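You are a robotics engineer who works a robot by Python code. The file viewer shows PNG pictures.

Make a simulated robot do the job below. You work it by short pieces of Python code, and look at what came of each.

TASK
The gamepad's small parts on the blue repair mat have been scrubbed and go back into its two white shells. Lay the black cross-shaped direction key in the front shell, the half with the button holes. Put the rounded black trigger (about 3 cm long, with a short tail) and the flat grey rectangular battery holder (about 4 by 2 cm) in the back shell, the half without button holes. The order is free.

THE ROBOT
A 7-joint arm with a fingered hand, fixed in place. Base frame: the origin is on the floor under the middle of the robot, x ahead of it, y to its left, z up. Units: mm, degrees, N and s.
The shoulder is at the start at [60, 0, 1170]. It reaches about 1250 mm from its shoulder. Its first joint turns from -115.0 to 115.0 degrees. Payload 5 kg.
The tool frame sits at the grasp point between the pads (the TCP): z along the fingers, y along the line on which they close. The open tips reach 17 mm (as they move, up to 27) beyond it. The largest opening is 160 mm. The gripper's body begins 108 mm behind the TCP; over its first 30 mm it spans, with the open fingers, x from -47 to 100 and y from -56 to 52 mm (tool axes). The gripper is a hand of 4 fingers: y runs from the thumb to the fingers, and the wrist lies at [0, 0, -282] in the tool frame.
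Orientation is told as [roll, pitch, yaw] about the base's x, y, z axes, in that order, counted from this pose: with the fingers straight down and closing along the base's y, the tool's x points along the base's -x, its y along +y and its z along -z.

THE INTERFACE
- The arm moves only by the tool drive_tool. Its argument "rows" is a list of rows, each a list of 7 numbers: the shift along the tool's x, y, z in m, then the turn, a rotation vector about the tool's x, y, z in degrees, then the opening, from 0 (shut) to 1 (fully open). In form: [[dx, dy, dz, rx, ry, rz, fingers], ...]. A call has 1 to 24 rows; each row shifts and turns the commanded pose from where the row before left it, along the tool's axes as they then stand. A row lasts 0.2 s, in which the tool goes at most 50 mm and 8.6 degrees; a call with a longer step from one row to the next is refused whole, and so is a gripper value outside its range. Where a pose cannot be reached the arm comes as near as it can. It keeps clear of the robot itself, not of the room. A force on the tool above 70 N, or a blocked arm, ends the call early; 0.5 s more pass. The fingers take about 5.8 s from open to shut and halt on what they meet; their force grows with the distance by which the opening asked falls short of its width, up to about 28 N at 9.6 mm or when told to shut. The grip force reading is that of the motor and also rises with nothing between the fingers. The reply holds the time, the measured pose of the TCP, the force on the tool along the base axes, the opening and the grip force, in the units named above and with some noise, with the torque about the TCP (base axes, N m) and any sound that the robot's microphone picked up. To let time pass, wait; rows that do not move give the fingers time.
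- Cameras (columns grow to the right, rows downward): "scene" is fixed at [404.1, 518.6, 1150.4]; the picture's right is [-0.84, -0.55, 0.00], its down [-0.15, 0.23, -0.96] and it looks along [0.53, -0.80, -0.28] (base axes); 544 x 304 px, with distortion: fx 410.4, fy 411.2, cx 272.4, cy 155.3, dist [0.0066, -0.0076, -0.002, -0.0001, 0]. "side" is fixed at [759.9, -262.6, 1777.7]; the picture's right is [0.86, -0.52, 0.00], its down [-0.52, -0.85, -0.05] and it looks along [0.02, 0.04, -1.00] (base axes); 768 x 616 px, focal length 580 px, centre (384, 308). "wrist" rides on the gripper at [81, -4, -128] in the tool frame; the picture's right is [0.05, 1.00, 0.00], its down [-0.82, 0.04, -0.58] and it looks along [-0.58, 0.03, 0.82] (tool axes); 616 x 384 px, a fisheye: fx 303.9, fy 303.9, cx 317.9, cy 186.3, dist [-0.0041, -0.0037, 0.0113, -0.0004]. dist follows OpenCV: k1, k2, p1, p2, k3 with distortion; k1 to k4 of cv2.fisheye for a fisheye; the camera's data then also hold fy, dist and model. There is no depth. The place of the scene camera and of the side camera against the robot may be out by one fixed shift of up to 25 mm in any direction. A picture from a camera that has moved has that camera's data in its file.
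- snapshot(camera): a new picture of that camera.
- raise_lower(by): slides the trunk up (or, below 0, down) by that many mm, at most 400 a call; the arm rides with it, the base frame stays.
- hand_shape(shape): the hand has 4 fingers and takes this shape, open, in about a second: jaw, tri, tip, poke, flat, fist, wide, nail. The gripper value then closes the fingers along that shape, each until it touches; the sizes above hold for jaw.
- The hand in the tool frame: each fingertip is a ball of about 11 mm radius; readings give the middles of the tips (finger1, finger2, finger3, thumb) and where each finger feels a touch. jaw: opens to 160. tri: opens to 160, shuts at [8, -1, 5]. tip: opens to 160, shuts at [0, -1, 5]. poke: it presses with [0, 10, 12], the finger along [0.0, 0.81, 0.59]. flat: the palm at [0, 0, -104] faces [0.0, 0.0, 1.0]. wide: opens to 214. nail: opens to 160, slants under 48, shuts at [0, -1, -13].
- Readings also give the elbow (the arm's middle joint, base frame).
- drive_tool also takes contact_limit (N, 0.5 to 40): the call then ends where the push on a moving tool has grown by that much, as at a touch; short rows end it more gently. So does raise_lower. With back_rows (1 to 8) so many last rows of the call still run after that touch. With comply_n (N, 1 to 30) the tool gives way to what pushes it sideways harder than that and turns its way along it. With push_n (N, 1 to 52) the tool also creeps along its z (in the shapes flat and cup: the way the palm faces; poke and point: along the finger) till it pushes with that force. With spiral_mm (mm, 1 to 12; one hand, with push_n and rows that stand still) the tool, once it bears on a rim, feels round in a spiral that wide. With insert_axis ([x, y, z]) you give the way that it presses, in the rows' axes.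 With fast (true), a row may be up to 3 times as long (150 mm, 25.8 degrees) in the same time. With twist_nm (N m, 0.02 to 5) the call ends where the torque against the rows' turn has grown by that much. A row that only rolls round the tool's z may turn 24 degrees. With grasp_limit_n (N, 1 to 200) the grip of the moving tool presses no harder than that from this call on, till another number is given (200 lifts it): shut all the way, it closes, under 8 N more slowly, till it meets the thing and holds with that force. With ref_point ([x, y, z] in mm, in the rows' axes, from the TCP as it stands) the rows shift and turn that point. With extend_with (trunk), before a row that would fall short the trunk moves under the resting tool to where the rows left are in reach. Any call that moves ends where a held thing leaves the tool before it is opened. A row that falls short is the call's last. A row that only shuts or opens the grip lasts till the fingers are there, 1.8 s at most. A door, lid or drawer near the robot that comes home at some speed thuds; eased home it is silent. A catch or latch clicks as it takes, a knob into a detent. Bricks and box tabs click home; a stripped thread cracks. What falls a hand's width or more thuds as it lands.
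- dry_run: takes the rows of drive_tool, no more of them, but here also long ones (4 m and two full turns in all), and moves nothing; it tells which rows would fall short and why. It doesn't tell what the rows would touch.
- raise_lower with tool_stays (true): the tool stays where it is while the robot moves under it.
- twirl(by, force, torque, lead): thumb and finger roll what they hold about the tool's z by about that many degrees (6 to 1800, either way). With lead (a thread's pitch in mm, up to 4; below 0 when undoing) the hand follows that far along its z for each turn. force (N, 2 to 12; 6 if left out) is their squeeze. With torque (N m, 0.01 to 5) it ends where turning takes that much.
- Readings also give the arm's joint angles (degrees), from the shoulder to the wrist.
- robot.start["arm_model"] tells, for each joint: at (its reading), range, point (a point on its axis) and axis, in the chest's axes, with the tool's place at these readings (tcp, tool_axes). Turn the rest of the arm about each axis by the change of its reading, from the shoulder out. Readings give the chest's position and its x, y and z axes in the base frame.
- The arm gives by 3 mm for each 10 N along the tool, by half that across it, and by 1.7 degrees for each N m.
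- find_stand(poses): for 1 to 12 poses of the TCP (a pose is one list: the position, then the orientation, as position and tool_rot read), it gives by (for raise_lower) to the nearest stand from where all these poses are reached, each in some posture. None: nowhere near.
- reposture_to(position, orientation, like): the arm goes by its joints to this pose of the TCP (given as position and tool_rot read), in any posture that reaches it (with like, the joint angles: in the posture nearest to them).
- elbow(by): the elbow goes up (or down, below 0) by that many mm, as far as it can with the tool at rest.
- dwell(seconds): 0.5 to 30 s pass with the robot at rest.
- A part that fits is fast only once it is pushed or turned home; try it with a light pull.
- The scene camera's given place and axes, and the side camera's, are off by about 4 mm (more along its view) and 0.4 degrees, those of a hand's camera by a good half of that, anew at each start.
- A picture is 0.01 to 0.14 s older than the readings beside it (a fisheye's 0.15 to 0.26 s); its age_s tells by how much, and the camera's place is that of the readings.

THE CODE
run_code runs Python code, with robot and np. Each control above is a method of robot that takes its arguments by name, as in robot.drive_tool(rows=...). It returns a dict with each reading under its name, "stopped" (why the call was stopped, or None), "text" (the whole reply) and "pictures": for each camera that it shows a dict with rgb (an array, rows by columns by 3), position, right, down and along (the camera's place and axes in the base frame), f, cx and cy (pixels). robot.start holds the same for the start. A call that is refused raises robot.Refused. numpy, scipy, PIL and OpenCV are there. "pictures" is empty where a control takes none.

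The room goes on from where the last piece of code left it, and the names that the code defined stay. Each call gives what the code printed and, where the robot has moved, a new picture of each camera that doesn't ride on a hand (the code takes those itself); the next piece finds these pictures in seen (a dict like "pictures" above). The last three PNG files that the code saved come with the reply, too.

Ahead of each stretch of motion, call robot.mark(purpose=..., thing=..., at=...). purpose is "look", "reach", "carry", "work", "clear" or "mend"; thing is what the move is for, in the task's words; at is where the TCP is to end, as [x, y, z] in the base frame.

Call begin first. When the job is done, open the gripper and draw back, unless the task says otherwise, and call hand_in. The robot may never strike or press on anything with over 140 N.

Request:
begin()

```text
The code runs in /workdir/runs/start0.
time_s: 0.0
position: [438.1, -412.2, 976.1]
tool_rot: [0.0, -0.1, 0.0]
ft_force: [0.2, 0.2, -1.1]
ft_torque: [0.0, 0.0, -0.02]
opening: 160.1
grip_force: 0.1
shape: jaw
fingertips: [[29.2, 90.2, 7.8], [0.0, 90.2, 7.7], [-30.4, 89.6, 7.1], [0.4, -92.1, 4.2]]
joint angles: [68.6, 27.3, 25.5, 118.5, -18.8, 38.0, -120.7]
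elbow: [174.4, -239.1, 1594.3]
trunk travel left (down, up): [-525.0, 465.0]
chest position: [-0.5, -0.1, 1170.2]
chest axes: [[1.0, 0.0002, 0.0], [-0.0002, 1.0, 0.0001], [0.0, -0.0001, 1.0]]
at 0 s; pictures: scene, side
```

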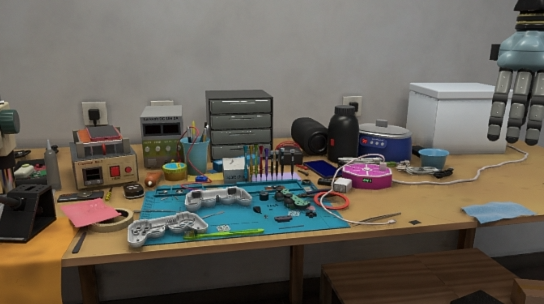

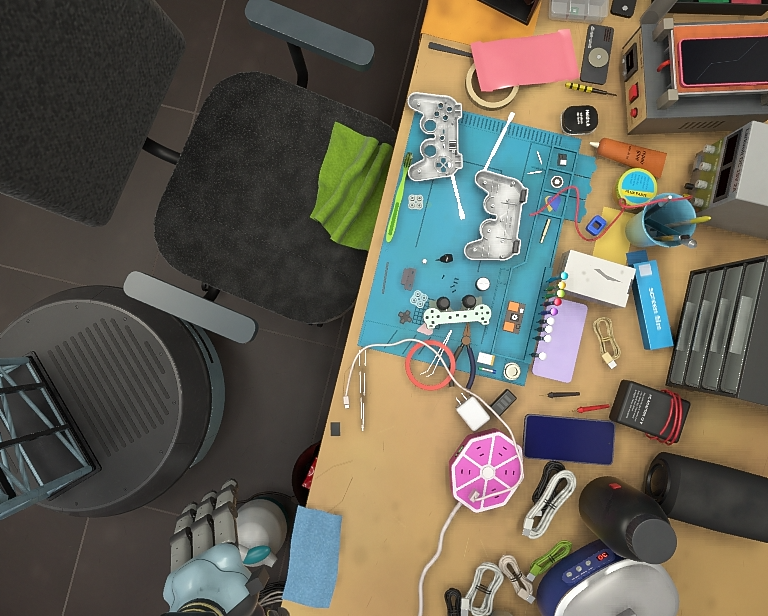

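```python
from PIL import Image
import cv2
print(robot.start.keys())
print(robot.start['arm_model'])
P=robot.start['pictures']
for k,v in P.items():
    print(k,{a:b for a,b in v.items() if a!='rgb'})
s=robot.snapshot(camera='side'); print(s.keys()); print(s['text'])
def crop(img,x0,y0,x1,y1,k,name):
    im=Image.fromarray(img[y0:y1,x0:x1]).resize(((x1-x0)*k,(y1-y0)*k),Image.BICUBIC); im.save(name)
crop(P['side']['rgb'],350,80,590,400,4,'a.png')
crop(P['side']['rgb'],380,235,510,345,9,'b.png')
crop(P['scene']['rgb'],110,165,360,260,5,'c.png')
```

```text
dict_keys(['stopped', 'text', 'time_s', 'position', 'tool_rot', 'ft_force', 'ft_torque', 'opening', 'grip_force', 'shape', 'fingertips', 'joint angles', 'elbow', 'trunk travel left (down, up)', 'chest position', 'chest axes', 'pictures', 'arm_model'])
{'at': [68.62, 27.32, 25.52, 118.54, -18.76, 37.97, -120.65], 'range': [[-112.0, 112.0], [-18.0, 155.0], [-147.0, 147.0], [2.0, 147.0], [-164.0, 164.0], [-115.0, 115.0], [-172.0, 172.0]], 'point': [[60.0, 0.1, -99.9], [59.9, 0.1, 0.1], [85.0, -63.8, 133.1], [173.4, -238.6, 425.7], [272.1, -313.3, 334.7], [438.0, -411.6, 87.6], [438.0, -411.6, 17.6]], 'axis': [[0.0, -0.0001, -1.0], [0.9312, 0.3646, 0.0], [0.1673, -0.4273, 0.8885], [0.7008, 0.6855, 0.1977], [0.5293, -0.3137, -0.7883], [0.5097, 0.8604, -0.0002], [0.0, -0.0002, -1.0]], 'slides': [False, False, False, False, False, False, False], 'tcp': [438.0, -411.6, -194.1], 'tool_axes': [[-1.0, -0.0002, 0.0], [-0.0002, 1.0, -0.0002], [0.0, -0.0002, -1.0]]}
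scene {'position': array([ 404.1,  518.6, 1150.4]), 'right': array([-0.8359, -0.5489,  0.    ]), 'down': array([-0.1514,  0.2306, -0.9612]), 'along': array([ 0.5276, -0.8034, -0.2759]), 'f': 410.4, 'cx': 272.4, 'cy': 155.3, 'fy': 411.2, 'dist': array([ 0.0066, -0.0076, -0.002 , -0.0001,  0.    ]), 'model': 'radial', 'age_s': 0.033}
wrist {'position': array([ 357.1, -415.9, 1104.2]), 'right': array([-5.270e-02,  9.986e-01,  3.000e-04]), 'down': array([0.8152, 0.0428, 0.5777]), 'along': array([ 0.5769,  0.0307, -0.8163]), 'f': 303.9, 'cx': 317.9, 'cy': 186.3, 'fy': 303.9, 'dist': array([-0.0041, -0.0037,  0.0113, -0.0004]), 'model': 'fisheye', 'age_s': 0.203}
side {'position': array([ 759.9, -262.6, 1777.7]), 'right': array([ 0.8552, -0.5183,  0.    ]), 'down': array([-0.5177, -0.8543, -0.0458]), 'along': array([ 0.0237,  0.0392, -0.999 ]), 'f': 580.5, 'cx': 384.0, 'cy': 308.0, 'age_s': 0.028}
dict_keys(['stopped', 'text', 'taken', 'pictures'])
taken
at 0 s; pictures: a.png, b.png, c.png
```

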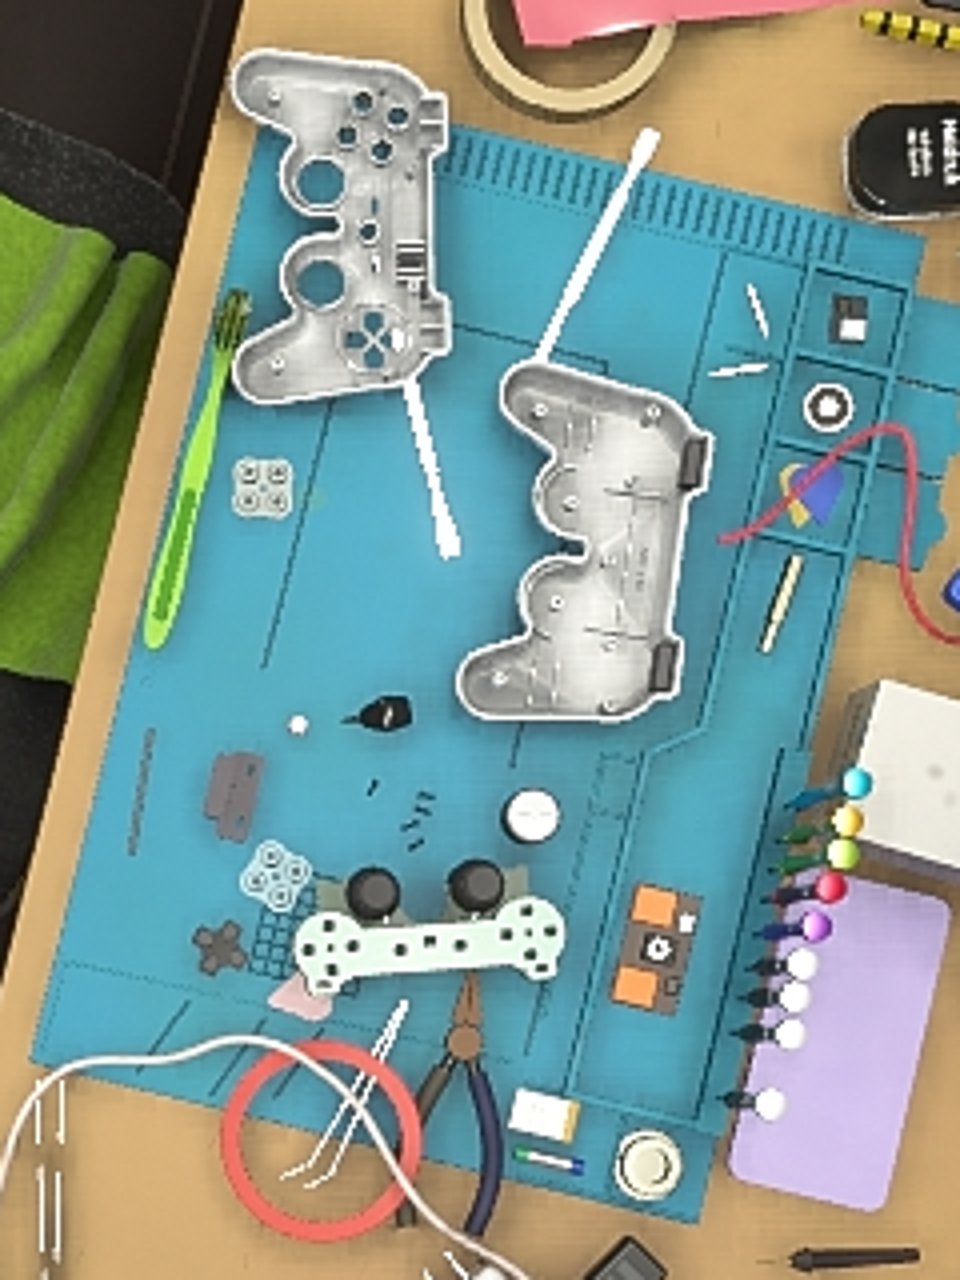

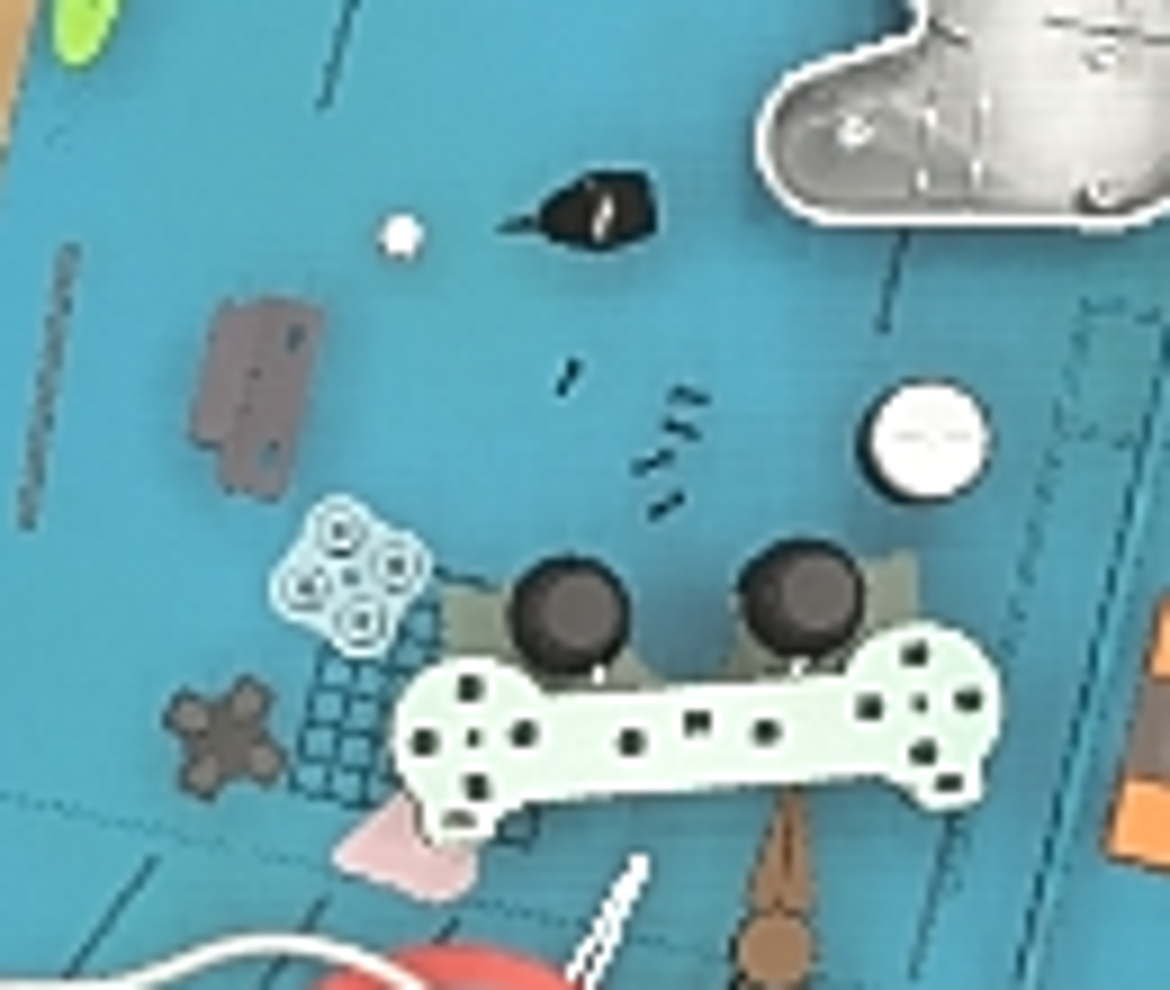

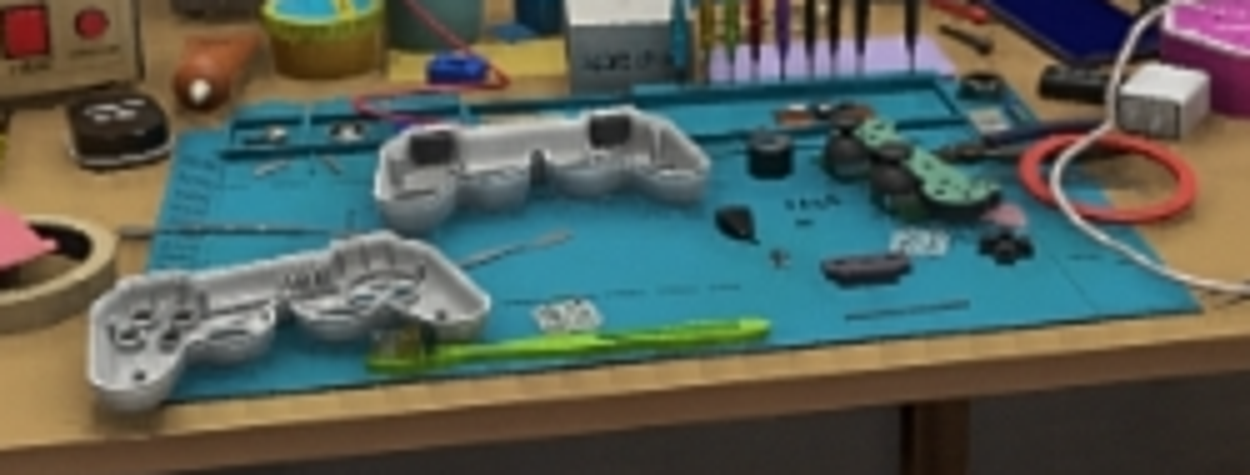

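```python
from scipy.spatial.transform import Rotation as Rot
def ray(c,u,v):
    K=np.array([[c['f'],0,c['cx']],[0,c.get('fy',c['f']),c['cy']],[0,0,1.]])
    p=np.array([[[u,v]]],float)
    m=c.get('model')
    if m=='fisheye': q=cv2.fisheye.undistortPoints(p,K,np.array(c['dist'],float))[0,0]
    elif m: q=cv2.undistortPoints(p,K,np.array(c['dist'],float))[0,0]
    else: q=np.array([(u-c['cx'])/c['f'],(v-c['cy'])/c['f']])
    d=q[0]*np.array(c['right'])+q[1]*np.array(c['down'])+np.array(c['along'])
    return np.array(c['position'],float),d/np.linalg.norm(d)
def onz(c,u,v,z):
    o,d=ray(c,u,v); return o+d*(z-o[2])/d[2]
def proj(c,X):
    X=np.atleast_2d(np.array(X,float))-c['position']
    Y=np.stack([X@c['right'],X@c['down'],X@c['along']],1)
    K=np.array([[c['f'],0,c['cx']],[0,c.get('fy',c['f']),c['cy']],[0,0,1.]])
    m=c.get('model')
    if m=='fisheye': return cv2.fisheye.projectPoints(Y[None],np.zeros(3),np.zeros(3),K,np.array(c['dist'],float))[0][0]
    return cv2.projectPoints(Y,np.zeros(3),np.zeros(3),K,np.array(c['dist'],float) if m else None)[0][:,0]
def tri(obs):
    A=np.zeros((3,3));b=np.zeros(3);rs=[ray(*o) for o in obs]
    for o,d in rs:
        M=np.eye(3)-np.outer(d,d);A+=M;b+=M@o
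    X=np.linalg.solve(A,b)
    return X,[float(np.linalg.norm(np.cross(X-o,d))) for o,d in rs]
np.set_printoptions(precision=1,suppress=True,linewidth=160)
def A(u,v): return (P['side'],350+(u+.5)/4-.5,80+(v+.5)/4-.5)
def B(u,v): return (P['side'],380+(u+.5)/9-.5,235+(v+.5)/9-.5)
def C(u,v): return (P['scene'],110+(u+.5)/5-.5,165+(v+.5)/5-.5)
for n,o in dict(key=[B(224,738),C(1005,243)],holder=[B(257,395),C(867,265)],trig=[B(595,210),C(735,220)],pad=[A(263,488),C(566,316)],pad2=[B(350,577),C(920,241)],matcorner=[A(32,1061),C(1200,311)],mag=[B(930,438),C(770,138)],wbut=[B(400,236),C(780,255)]).items():
    print(n,*tri(o))
Image.fromarray(P['wrist']['rgb']).resize((1232,768),Image.BICUBIC).save('w.png')
def avg(cam,n=8):
    L=[robot.snapshot(camera=cam)['pictures'][cam] for i in range(n)]
    c=dict(L[-1]); c['rgb']=np.mean([l['rgb'].astype(float) for l in L],0).round().astype(np.uint8)
    for k in ['position','right','down','along']: c[k]=np.mean([l[k] for l in L],0)
    return c
S0=avg('side');C0=avg('scene')
crop(C0['rgb'],235,180,335,235,12,'c.png')
crop(S0['rgb'],395,85,540,270,6,'a.png')
```

```text
key [ 806.8 -254.1  763.7] [0.03794974312771298, 0.037949743127658205]
holder [ 847.3 -200.2  763.2] [0.35268137659161974, 0.3526813765914033]
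trig [ 922.1 -203.5  765.9] [0.36539620133344314, 0.36539620133348477]
pad [929.5 -90.1 761. ] [0.5926267465173685, 0.5926267465173047]
pad2 [ 844.  -240.1  760.9] [0.2533156304686037, 0.2533156304685171]
matcorner [ 710.8 -254.   755.2] [0.06399806709823544, 0.06399806709826514]
mag [ 952.  -275.3  777.4] [0.056834011958510726, 0.05683401195844653]
wbut [ 887.  -188.3  762.8] [0.17313149767625816, 0.17313149767614605]
at 0 s; pictures: w.png, c.png, a.png
```

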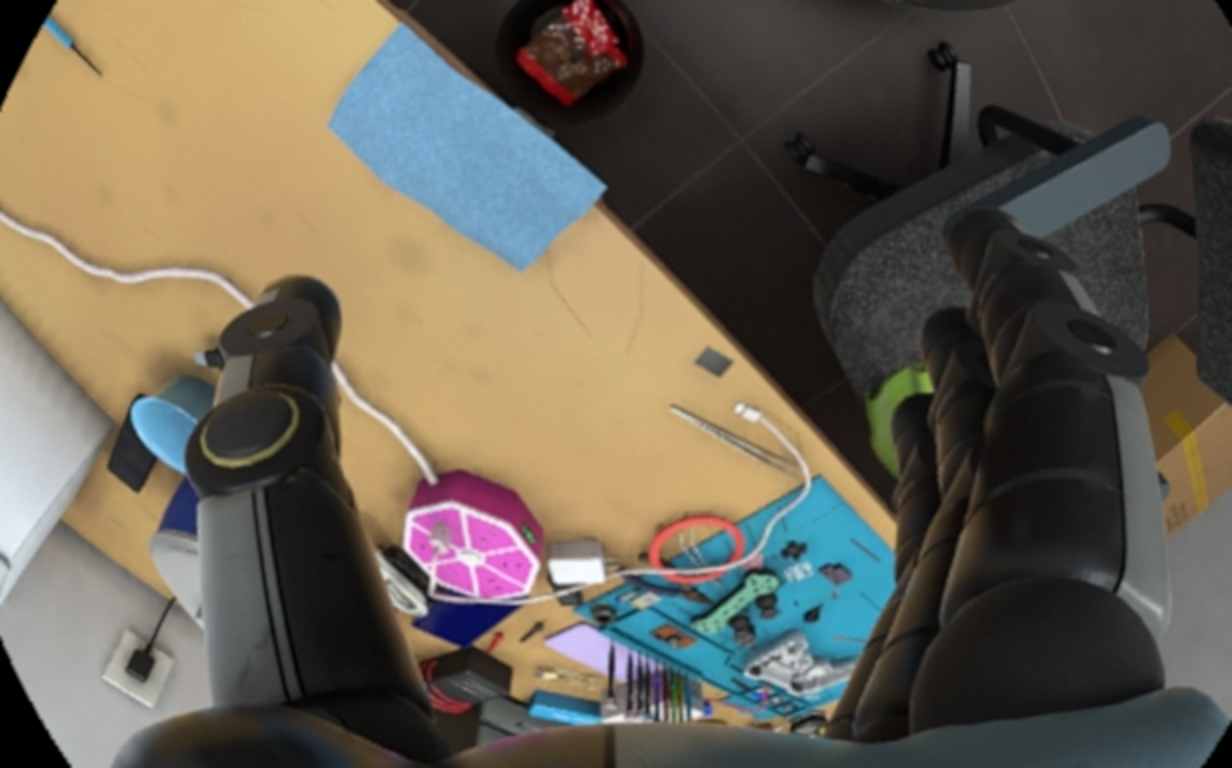

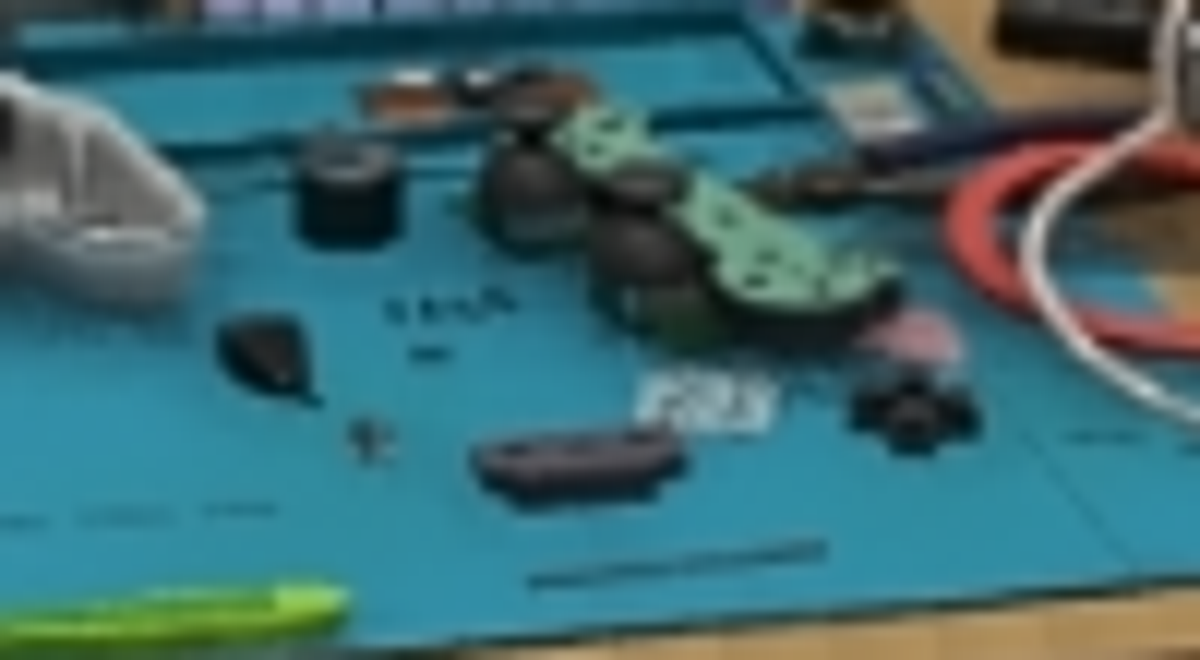

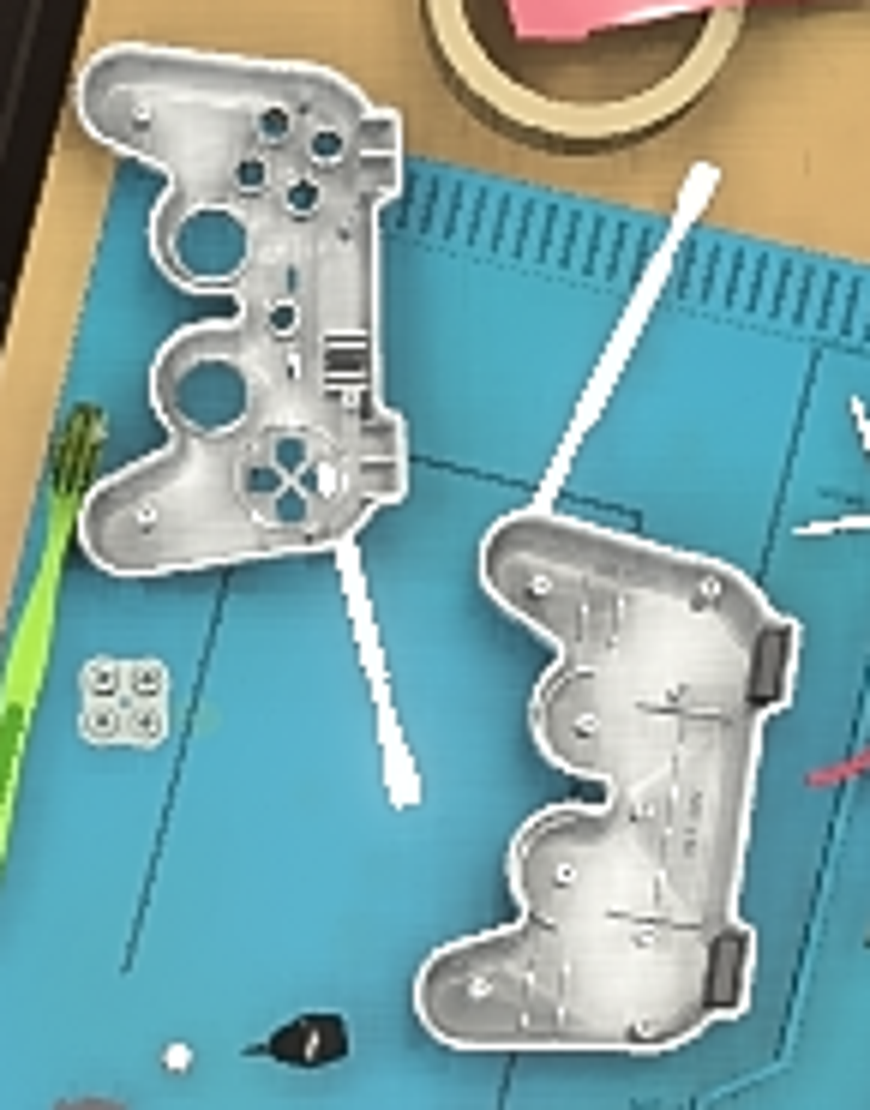

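```python
W0=avg('wrist')
def ortho(c,x0,x1,y0,y1,z,k,name=None,grid=20,marks=()):
    # picture: up = +x, left = +y
    xs=x1-(np.arange(int((x1-x0)*k))+.5)/k; ys=y1-(np.arange(int((y1-y0)*k))+.5)/k
    X,Y=np.meshgrid(xs,ys,indexing='ij')
    uv=proj(c,np.stack([X.ravel(),Y.ravel(),np.full(X.size,z)],1)).reshape(X.shape+(2,)).astype(np.float32)
    im=cv2.remap(c['rgb'],uv[...,0],uv[...,1],cv2.INTER_CUBIC)
    ov=im.copy()
    for x in range(int(np.ceil(x0/grid))*grid,int(x1)+1,grid):
        r=int((x1-x)*k);cv2.line(ov,(0,r),(im.shape[1],r),(255,255,0),1)
    for y in range(int(np.ceil(y0/grid))*grid,int(y1)+1,grid):
        r=int((y1-y)*k);cv2.line(ov,(r,0),(r,im.shape[0]),(255,255,0),1)
    im=cv2.addWeighted(im,.7,ov,.3,0)
    for x in range(int(np.ceil(x0/grid))*grid,int(x1)+1,grid):
        cv2.putText(im,str(x),(0,int((x1-x)*k)-2),0,.4,(255,0,0),1)
    for y in range(int(np.ceil(y0/grid))*grid,int(y1)+1,grid):
        cv2.putText(im,str(y),(int((y1-y)*k)+2,12),0,.4,(255,0,0),1)
    for m in marks: cv2.circle(im,(int((y1-m[1])*k),int((x1-m[0])*k)),int(m[2]*k) if len(m)>2 else 3,(255,0,255),1)
    if name: Image.fromarray(im).save(name)
    return im
ortho(S0,740,1140,-340,60,762,2.6,'a.png')
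crop(W0['rgb'],280,160,460,370,6,'w.png')
crop(S0['rgb'],270,290,540,616,4,'b.png')
```

```text
at 0 s; pictures: a.png, w.png, b.png
```

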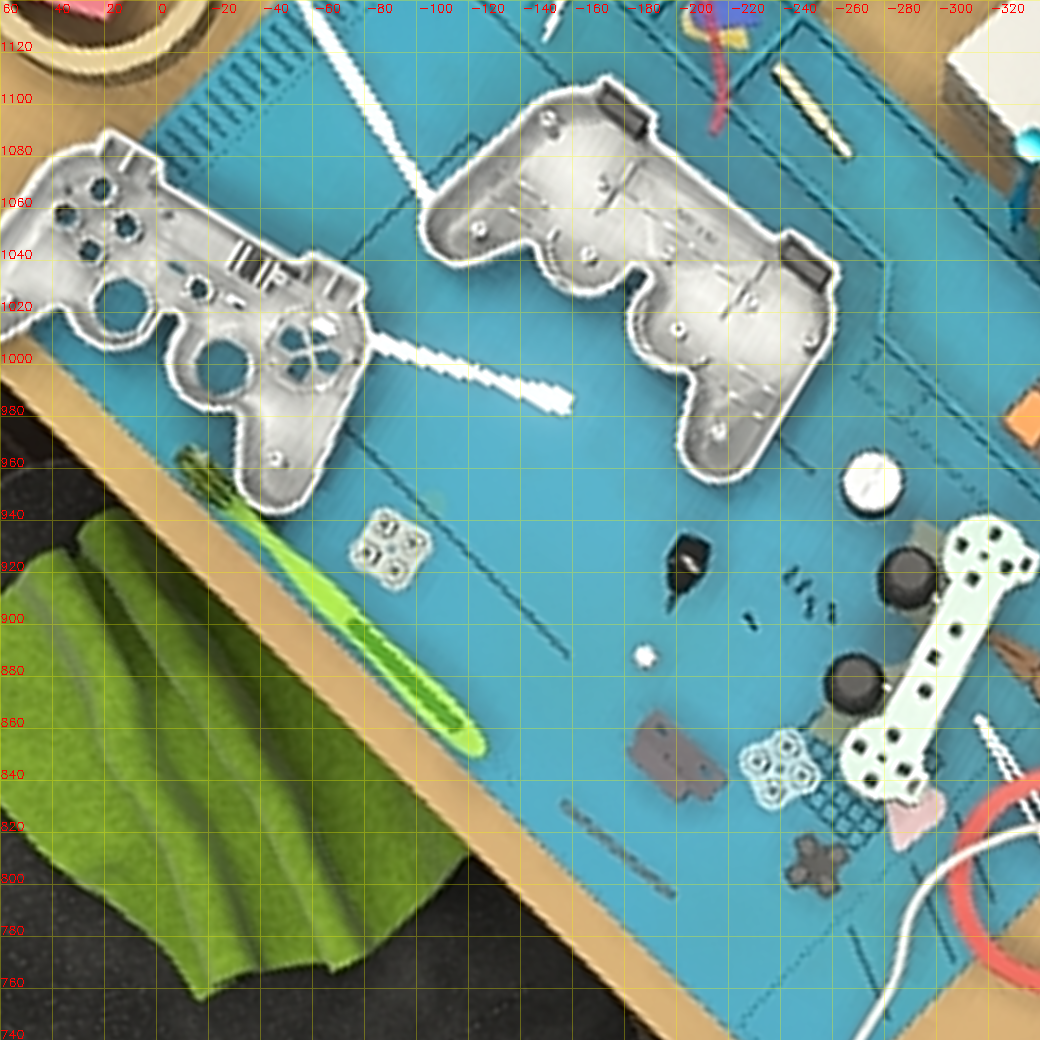

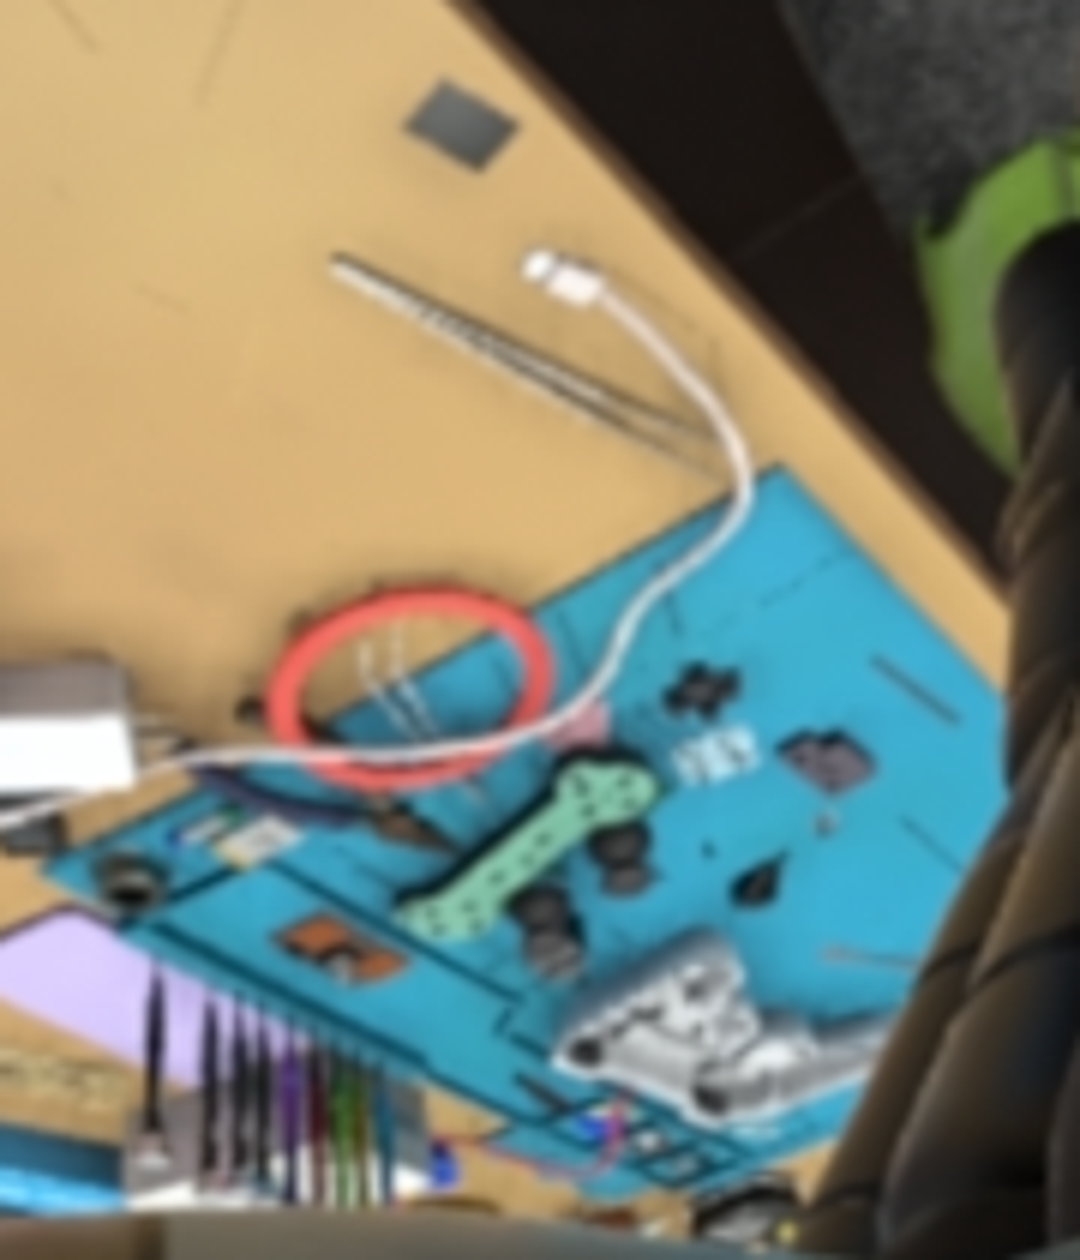

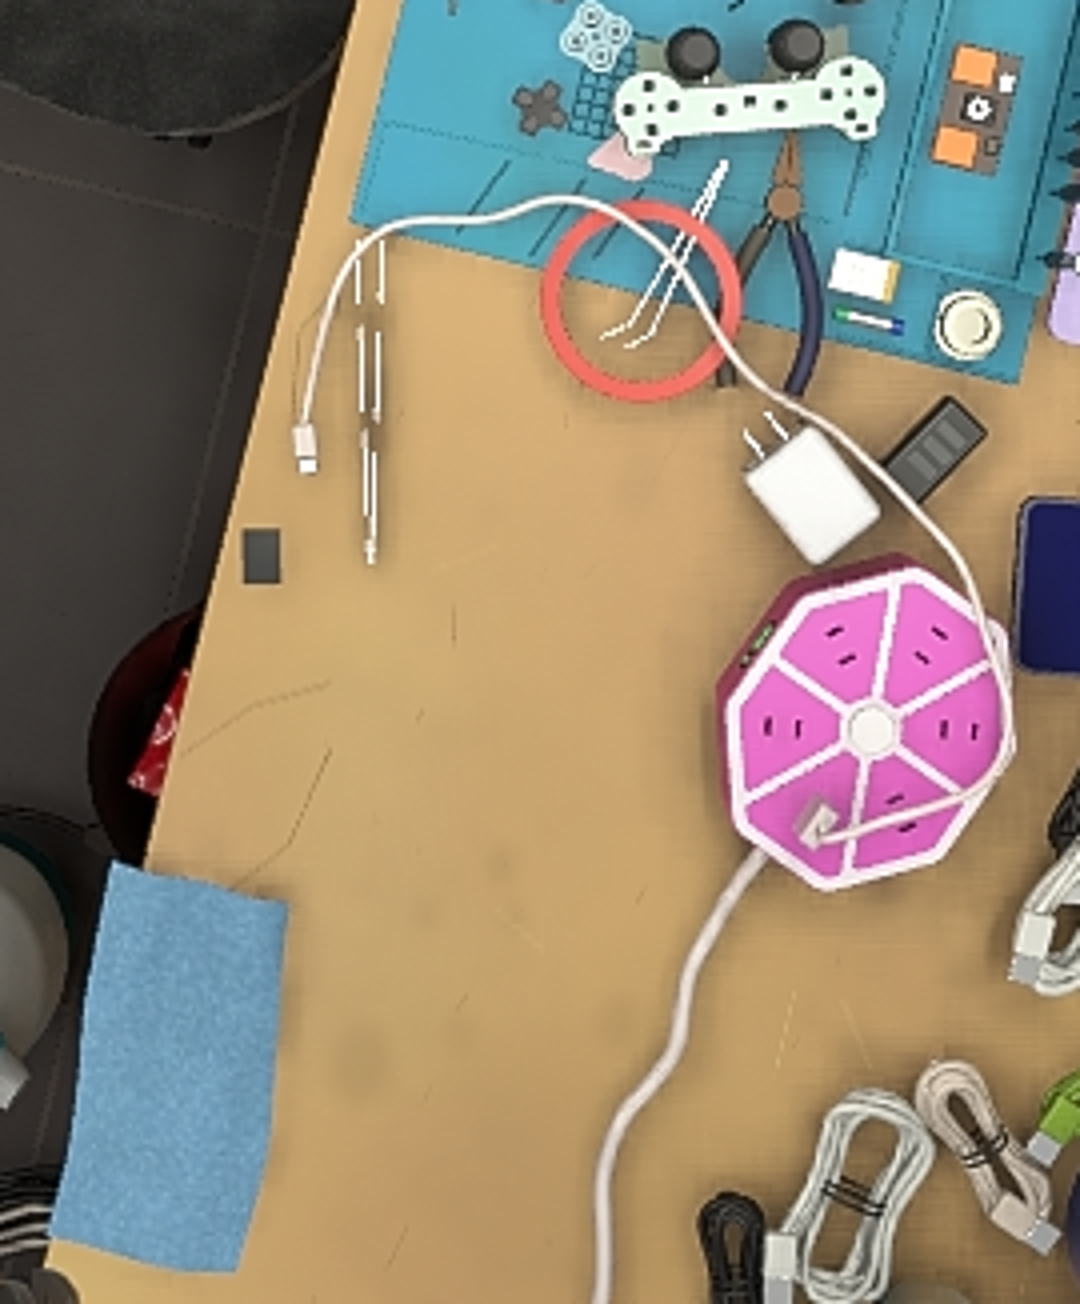

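```python
from scipy.optimize import least_squares
def Sb(u,v): return (S0,270+(u+.5)/4-.5,290+(v+.5)/4-.5)
def Wc(u,v): return (280+(u+.5)/6-.5,160+(v+.5)/6-.5)
def W2(u,v): return ((u+.5)/2-.5,(v+.5)/2-.5)
pairs=[(onz(*Sb(262,556),754),Wc(461,126)),(onz(*Sb(352,221),756),Wc(780,464)),(onz(*Sb(540,108),763),Wc(703,690)),(onz(*Sb(1019,383),757),Wc(42,873)),
(onz(*Sb(113,861),754),W2(606,187)),(onz(*Sb(288,904),754),W2(522,270)),(onz(*Sb(237,1271),754),W2(330,124)),(onz(*Sb(50,1236),754),W2(402,24)),(np.array([887,-188.3,762.8]),Wc(826,824)),(onz(*Sb(371,562),755),Wc(332,262))]
r=least_squares(lambda s:np.concatenate([proj(W0,X+s)[0]-uv for X,uv in pairs]),[0,0,0.]);print(r.x,r.fun.reshape(-1,2))
SH=r.x
R0=np.diag([-1.,1,-1])
def Rof(rpy): return Rot.from_euler('xyz',rpy,degrees=True).as_matrix()@R0
def rpyof(R): return Rot.from_matrix(R@R0.T).as_euler('xyz',degrees=True)
for yaw in [-90,-45,0,45,90]:
    print(yaw,robot.find_stand(poses=[[807,-254,775,0,0,yaw],[847,-200,775,0,0,yaw],[922,-203,775,0,0,yaw],[1005,-57,780,0,0,yaw],[1060,-170,780,0,0,yaw],[1060,-170,860,0,0,yaw]])['text'])
```

```text
[-6.1 10.7 -5.4] [[ 0.2  0. ]
 [-0.8  0.5]
 [-0.3  1.1]
 [-1.  -0.4]
 [ 0.8  0.8]
 [-0.7 -1.3]
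 [ 0.1  1.1]
 [ 0.7 -0.9]
 [-0.4  0.8]
 [ 0.7 -1.1]]
-90 by: None
-45 by: None
0 by: None
45 by: None
90 by: None
at 0 s; pictures: scene, side
```

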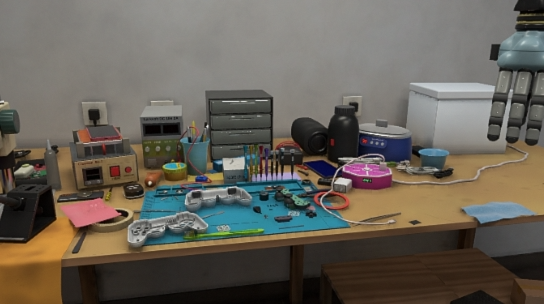

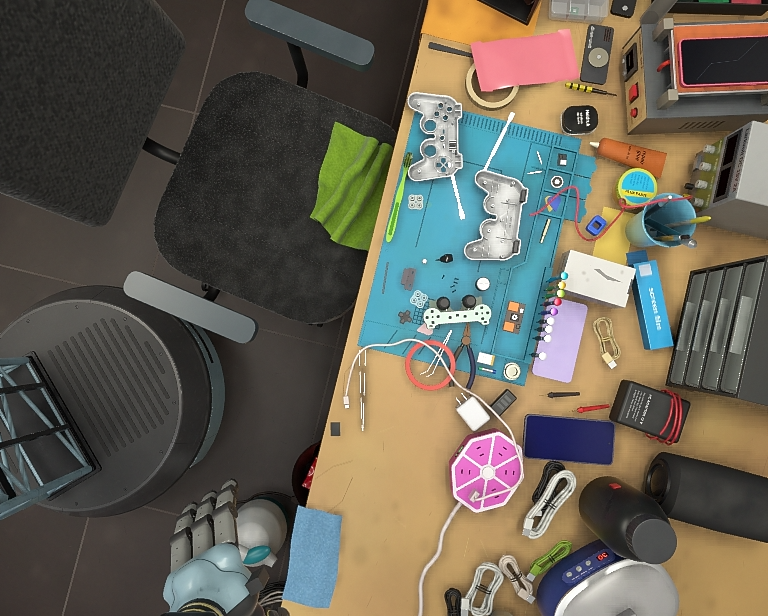

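```python
AM=robot.start['arm_model']
pts=np.array(AM['point']);print(np.linalg.norm(pts[3]-pts[1]),np.linalg.norm(pts[5]-pts[3]))
for n,p in dict(key=[801,-243,765],holder=[841,-190,765],trig=[916,-193,765],front=[999,-46,775],back1=[1000,-215,775],back2=[1035,-190,775],back3=[1060,-140,775]).items():
    for pitch in [0,-5,-10,-15,-20,-25]:
        t=robot.find_stand(poses=[p+[0,pitch,0]])['text']
        print(n,pitch,t)
        if 'None' not in t and 'by: 0' in t: break
```

```text
500.99431134494927 462.87554482819684
key 0 by: -100.0
key -5 by: 0.0
holder 0 by: -100.0
holder -5 by: -100.0
holder -10 by: 0.0
trig 0 by: -100.0
trig -5 by: -100.0
trig -10 by: -100.0
trig -15 by: -100.0
trig -20 by: -100.0
trig -25 by: 0.0
front 0 by: None
front -5 by: None
front -10 by: 0.0
back1 0 by: None
back1 -5 by: None
back1 -10 by: None
back1 -15 by: -100.0
back1 -20 by: -100.0
back1 -25 by: -100.0
back2 0 by: None
back2 -5 by: None
back2 -10 by: None
back2 -15 by: None
back2 -20 by: -100.0
back2 -25 by: -100.0
back3 0 by: None
back3 -5 by: None
back3 -10 by: None
back3 -15 by: None
back3 -20 by: -100.0
back3 -25 by: -100.0
at 0 s; pictures: scene, side
```

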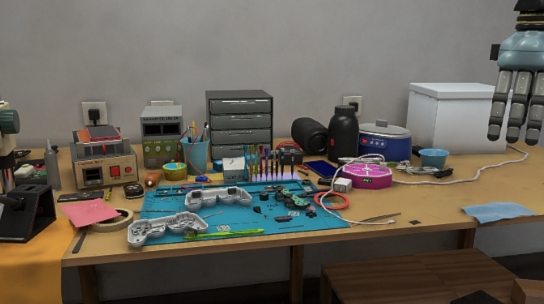

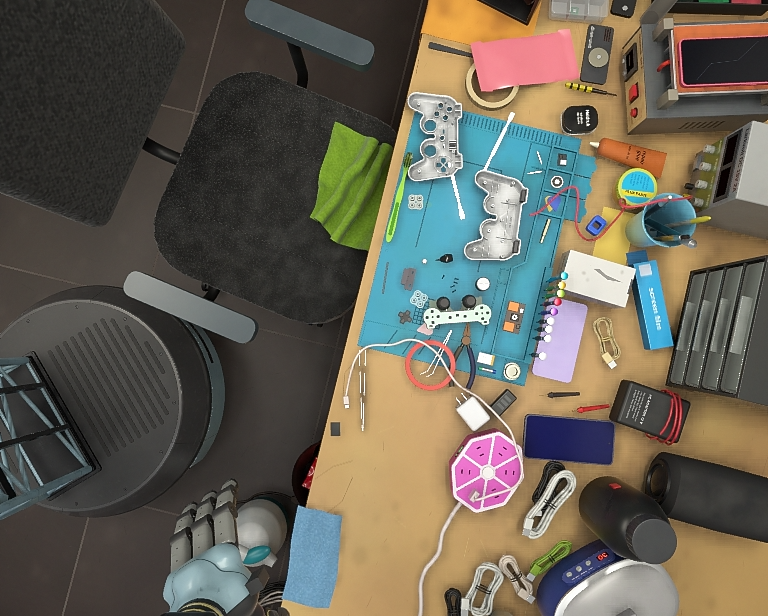

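```python
def fk(q):
    pts=[np.array(p,float) for p in AM['point']];ax=[np.array(a,float) for a in AM['axis']]
    R=np.eye(3);t=np.zeros(3);out=[]
    for i in range(7):
        out.append(R@pts[i]+t)
        Ri=Rot.from_rotvec(ax[i]/np.linalg.norm(ax[i])*np.radians(q[i]-AM['at'][i])).as_matrix()
        t=t+R@(pts[i]-Ri@pts[i]);R=R@Ri
    return R@np.array(AM['tcp'])+t,R@np.array(AM['tool_axes']).T,out
for e in [2,10,15,20,25,30,40,50]:
    q=list(AM['at']);q[3]=e;o=fk(q)[2];print(e,np.linalg.norm(o[5]-o[1]))
robot.mark(purpose='reach',thing='black cross-shaped direction key',at=[801,-243,756])
r=robot.raise_lower(by=-100);print(r['text'])
r=robot.hand_shape(shape='nail');print(r['text'])
W1=avg('wrist',4);Image.fromarray(W1['rgb']).resize((1232,768),Image.BICUBIC).save('w.png')
```

```text
2 961.3441095417007
10 963.8664676881532
15 963.0618866654681
20 960.4269408401875
25 955.9666697663259
30 949.6896046859436
40 931.7365775320962
50 906.7052049626552
time_s: 1.8
position: [437.4, -412.0, 876.0]
tool_rot: [0.0, -0.1, 0.0]
ft_force: [0.1, 0.1, 0.0]
ft_torque: [0.02, -0.01, 0.0]
opening: 160.1
grip_force: 0.1
shape: jaw
fingertips: [[29.2, 90.2, 7.8], [0.0, 90.2, 7.7], [-30.4, 89.6, 7.1], [0.4, -92.1, 4.2]]
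joint angles: [68.7, 27.3, 25.6, 118.5, -18.7, 38.1, -120.7]
elbow: [176.2, -237.5, 1497.4]
trunk travel left (down, up): [-425.0, 565.0]
chest position: [0.1, -0.7, 1069.1]
chest axes: [[1.0, 0.0, -0.0001], [0.0, 1.0, 0.0002], [0.0001, -0.0002, 1.0]]
time_s: 2.7
position: [437.4, -411.9, 875.9]
tool_rot: [0.0, -0.1, 0.0]
ft_force: [-0.7, -0.1, 0.3]
ft_torque: [0.02, -0.01, -0.02]
opening: 160.1
grip_force: 0.0
shape: nail
fingertips: [[29.8, 124.0, -13.6], [0.0, 90.2, 7.7], [-29.7, 123.2, -12.3], [0.0, -93.1, 4.4]]
joint angles: [68.7, 27.3, 25.6, 118.5, -18.7, 38.1, -120.7]
elbow: [176.2, -237.5, 1497.4]
trunk travel left (down, up): [-425.0, 565.0]
chest position: [0.1, -0.7, 1069.1]
chest axes: [[1.0, 0.0, -0.0001], [0.0, 1.0, 0.0001], [0.0001, -0.0001, 1.0]]
at 3 s; pictures: scene, side, w.png
```

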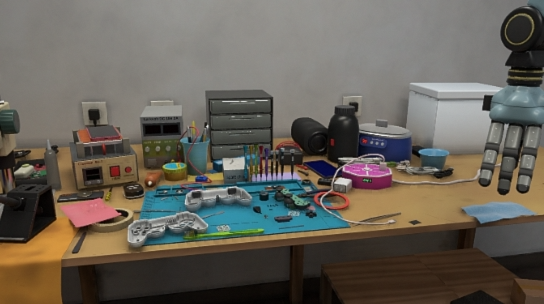

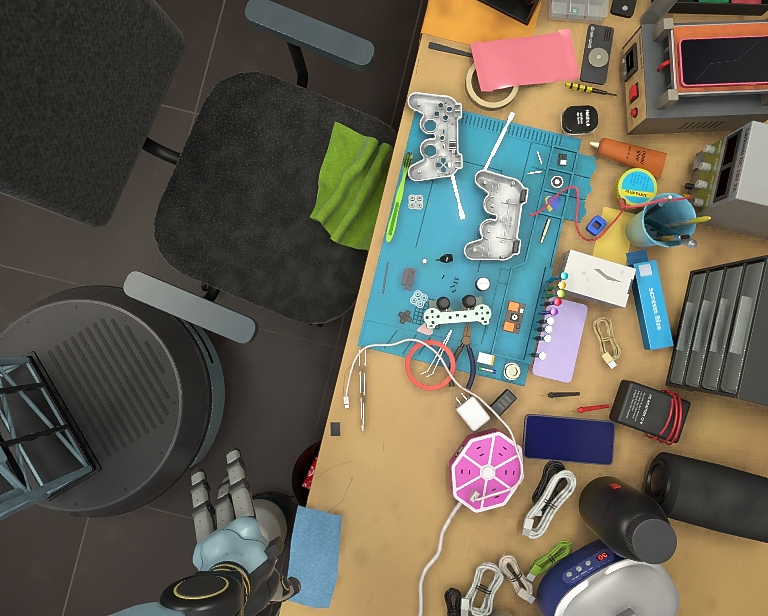

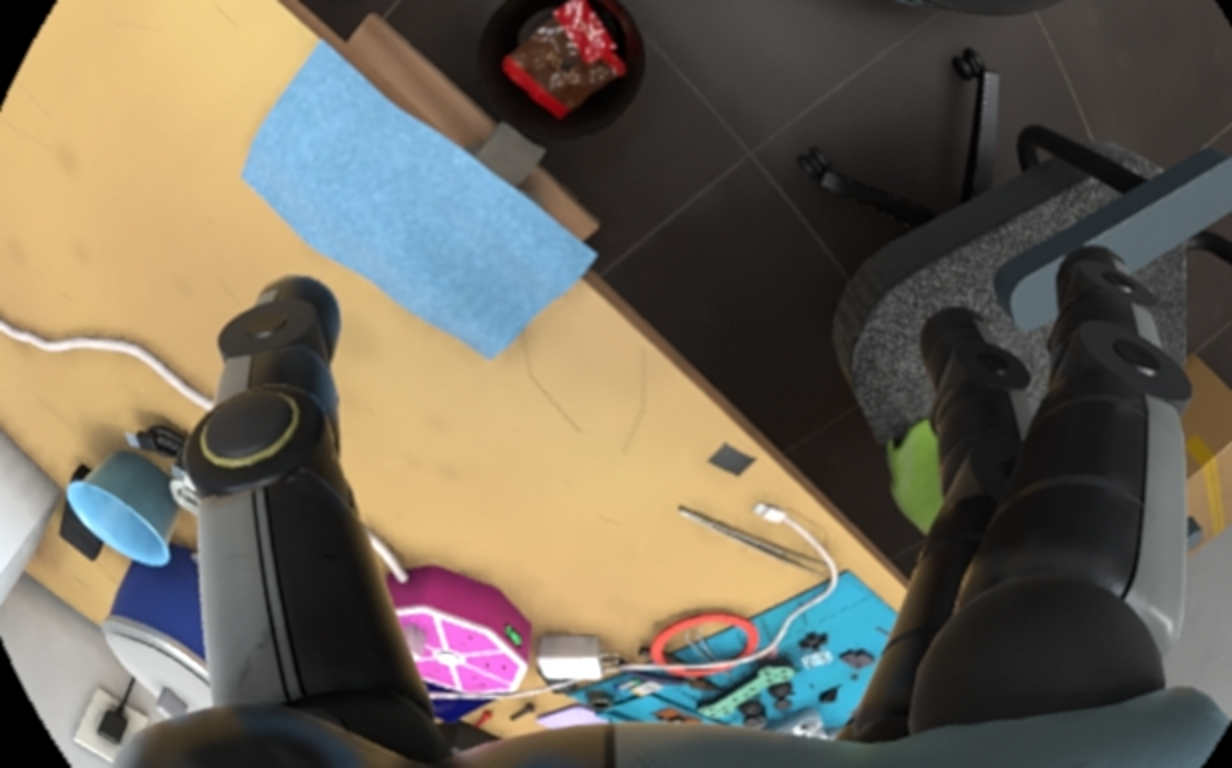

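```python
from scipy.spatial.transform import Slerp
from scipy.interpolate import PchipInterpolator
last=r
def cur(): return np.array(last['position'],float),Rof(last['tool_rot'])
def torows(poses,gs,start=None):
    p,R=start or cur();rows=[]
    for (q,Q),g in zip(poses,gs):
        rows.append([*(R.T@(q-p)/1000),*Rot.from_matrix(R.T@Q).as_rotvec(degrees=True),float(g)]);p,R=q,Q
    return [[float(x) for x in r] for r in rows]
def path(wps,g,n=None,vmax=42,wmax=7.5):
    p0,R0_=cur()
    ps=np.array([p0]+[w[0] for w in wps],float);Rs=Rot.from_matrix([R0_]+[w[1] if np.ndim(w[1])==2 else Rof(w[1]) for w in wps])
    d=[max(np.linalg.norm(ps[i+1]-ps[i])/vmax,np.degrees((Rs[i].inv()*Rs[i+1]).magnitude())/wmax,1e-3) for i in range(len(wps))]
    s=np.r_[0,np.cumsum(d)];f=PchipInterpolator(s,ps);sl=Slerp(s,Rs)
    n=n or int(np.ceil(s[-1]))+3
    v=np.minimum(1,np.minimum(np.arange(1,n+1),np.arange(n,0,-1))/3.);t=np.minimum(np.cumsum(v)/v.sum()*s[-1],s[-1])
    return torows([(f(x),sl(x).as_matrix()) for x in t],[g]*n if np.isscalar(g) else np.interp(t,s,g))
def show(r):
    for k in ['stopped','time_s','position','tool_rot','ft_force','ft_torque','opening','grip_force','fingertips','joint angles']: print(k,r.get(k))
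    for k in r:
        if k not in robot.start: print(k,r[k])
def drive(rows,**kw):
    global last
    last=robot.drive_tool(rows=rows,**kw);show(last);return last
def wshot(name='w.png',n=5):
    W=avg('wrist',n);Image.fromarray(W['rgb']).resize((1232,768),Image.BICUBIC).save(name);return W
rows=path([([740,-268,860],[0,0,-21]),([801,-243,812],[0,0,-23])],34/160,n=20)
d=robot.dry_run(rows=rows);print(d['text'])
```

```text
would fall short: row 18, 19, 20 (row 18: the arm would meet the robot's body; short by 24.0 mm and 1.0 degrees; another posture of the arm reaches the last pose; with extend_with the robot looks for a place from which the rows are in reach)
fingertips at the last pose, as now bent (base frame): [[822.0, -118.0, 825.0], [837.0, -160.0, 805.0], [877.0, -141.0, 825.0], [765.0, -328.0, 808.0]]
at 3 s; pictures: scene, side
```

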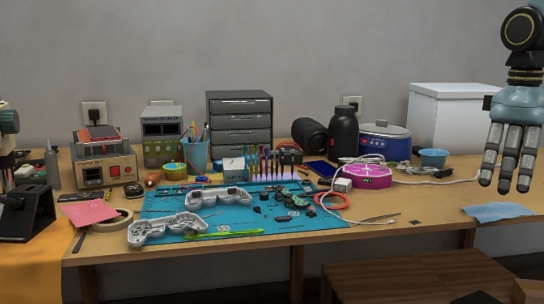

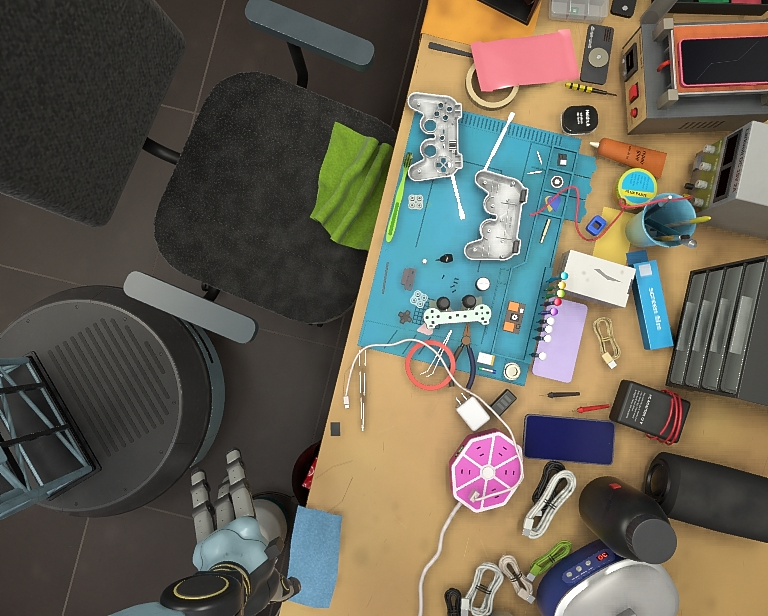

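```python
def dr(wps,g=.2,n=None):
    if n: rows=path(wps,g,n=n)
    else: rows=torows([(np.array(w[0],float),w[1] if np.ndim(w[1])==2 else Rof(w[1])) for w in wps],[g]*len(wps))
    return robot.dry_run(rows=rows)['text'].split('\n')[0]
for yaw in [-60,-23,0,30,67]:
    for z in [860,812,756]:
        print(yaw,z,dr([([740,-268,860],[0,0,yaw]),([801,-243,z],[0,0,yaw])],n=22))
for p in [-5,-10,-15]:
    print(p,dr([([740,-268,860],[0,p,-23]),([801,-243,756],[0,p,-23])],n=22))
for ps in [[801,-243,756,0,0,-23],[841,-190,756,0,0,0],[916,-193,756,0,0,-15]]:
    print(robot.find_stand(poses=[ps])['text'])
```

```text
-60 860 would fall short: row 20, 21, 22 (row 20: the arm would meet the robot's body; short by 19.0 mm and 0.0 degrees; another posture of the arm reaches the last pose; with extend_with the robot looks for a place from which the rows are in reach)
-60 812 would fall short: row 20, 21, 22 (row 20: the arm would meet the robot's body; short by 21.0 mm and 0.0 degrees; another posture of the arm reaches the last pose; with extend_with the robot looks for a place from which the rows are in reach)
-60 756 would fall short: row 19, 20, 21, 22 (row 19: the arm would meet the robot's body; short by 22.0 mm and 0.0 degrees; another posture of the arm reaches the last pose; with extend_with the robot looks for a place from which the rows are in reach)
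-23 860 would fall short: row 20, 21, 22 (row 20: the arm would meet the robot's body; short by 17.0 mm and 0.0 degrees; another posture of the arm reaches the last pose; with extend_with the robot looks for a place from which the rows are in reach)
-23 812 would fall short: row 20, 21, 22 (row 20: the arm would meet the robot's body; short by 22.0 mm and 0.0 degrees; another posture of the arm reaches the last pose; with extend_with the robot looks for a place from which the rows are in reach)
-23 756 would fall short: row 19, 20, 21, 22 (row 19: the arm would meet the robot's body; short by 26.0 mm and 0.0 degrees; another posture of the arm reaches the last pose; with extend_with the robot looks for a place from which the rows are in reach)
0 860 would fall short: row 20, 21, 22 (row 20: the arm would meet the robot's body; short by 19.0 mm and 0.0 degrees; another posture of the arm reaches the last pose; with extend_with the robot looks for a place from which the rows are in reach)
0 812 would fall short: row 20, 21, 22 (row 20: the arm would meet the robot's body; short by 22.0 mm and 0.0 degrees; another posture of the arm reaches the last pose; with extend_with the robot looks for a place from which the rows are in reach)
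0 756 would fall short: row 19, 20, 21, 22 (row 19: the arm would meet the robot's body; short by 26.0 mm and 0.0 degrees; another posture of the arm reaches the last pose; with extend_with the robot looks for a place from which the rows are in reach)
30 860 would fall short: row 20, 21, 22 (row 20: the arm would meet the robot's body; short by 19.0 mm and 0.0 degrees; another posture of the arm reaches the last pose; with extend_with the robot looks for a place from which the rows are in reach)
30 812 would fall short: row 20, 21, 22 (row 20: the arm would meet the robot's body; short by 22.0 mm and 0.0 degrees; another posture of the arm reaches the last pose; with extend_with the robot looks for a place from which the rows are in reach)
30 756 would fall short: row 19, 20, 21, 22 (row 19: the arm would meet the robot's body; short by 25.0 mm and 0.0 degrees; another posture of the arm reaches the last pose; with extend_with the robot looks for a place from which the rows are in reach)
67 860 would fall short: row 20, 21, 22 (row 20: the arm would meet the robot's body; short by 11.0 mm and 0.0 degrees; another posture of the arm reaches the last pose; with extend_with the robot looks for a place from which the rows are in reach)
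67 812 would fall short: row 20, 21, 22 (row 20: the arm would meet the robot's body; short by 24.0 mm and 0.0 degrees; another posture of the arm reaches the last pose; with extend_with the robot looks for a place from which the rows are in reach)
67 756 would fall short: row 19, 20, 21, 22 (row 19: the arm would meet the robot's body; short by 19.0 mm and 0.0 degrees; another posture of the arm reaches the last pose; with extend_with the robot looks for a place from which the rows are in reach)
-5 would fall short: row 20, 21, 22 (row 20: the arm would meet the robot's body; short by 7.0 mm and 0.0 degrees; another posture of the arm reaches the last pose; with extend_with the robot looks for a place from which the rows are in reach)
-10 every row is in reach
-15 every row is in reach
by: 0.0
by: 0.0
by: 0.0
at 3 s; pictures: scene, side
```

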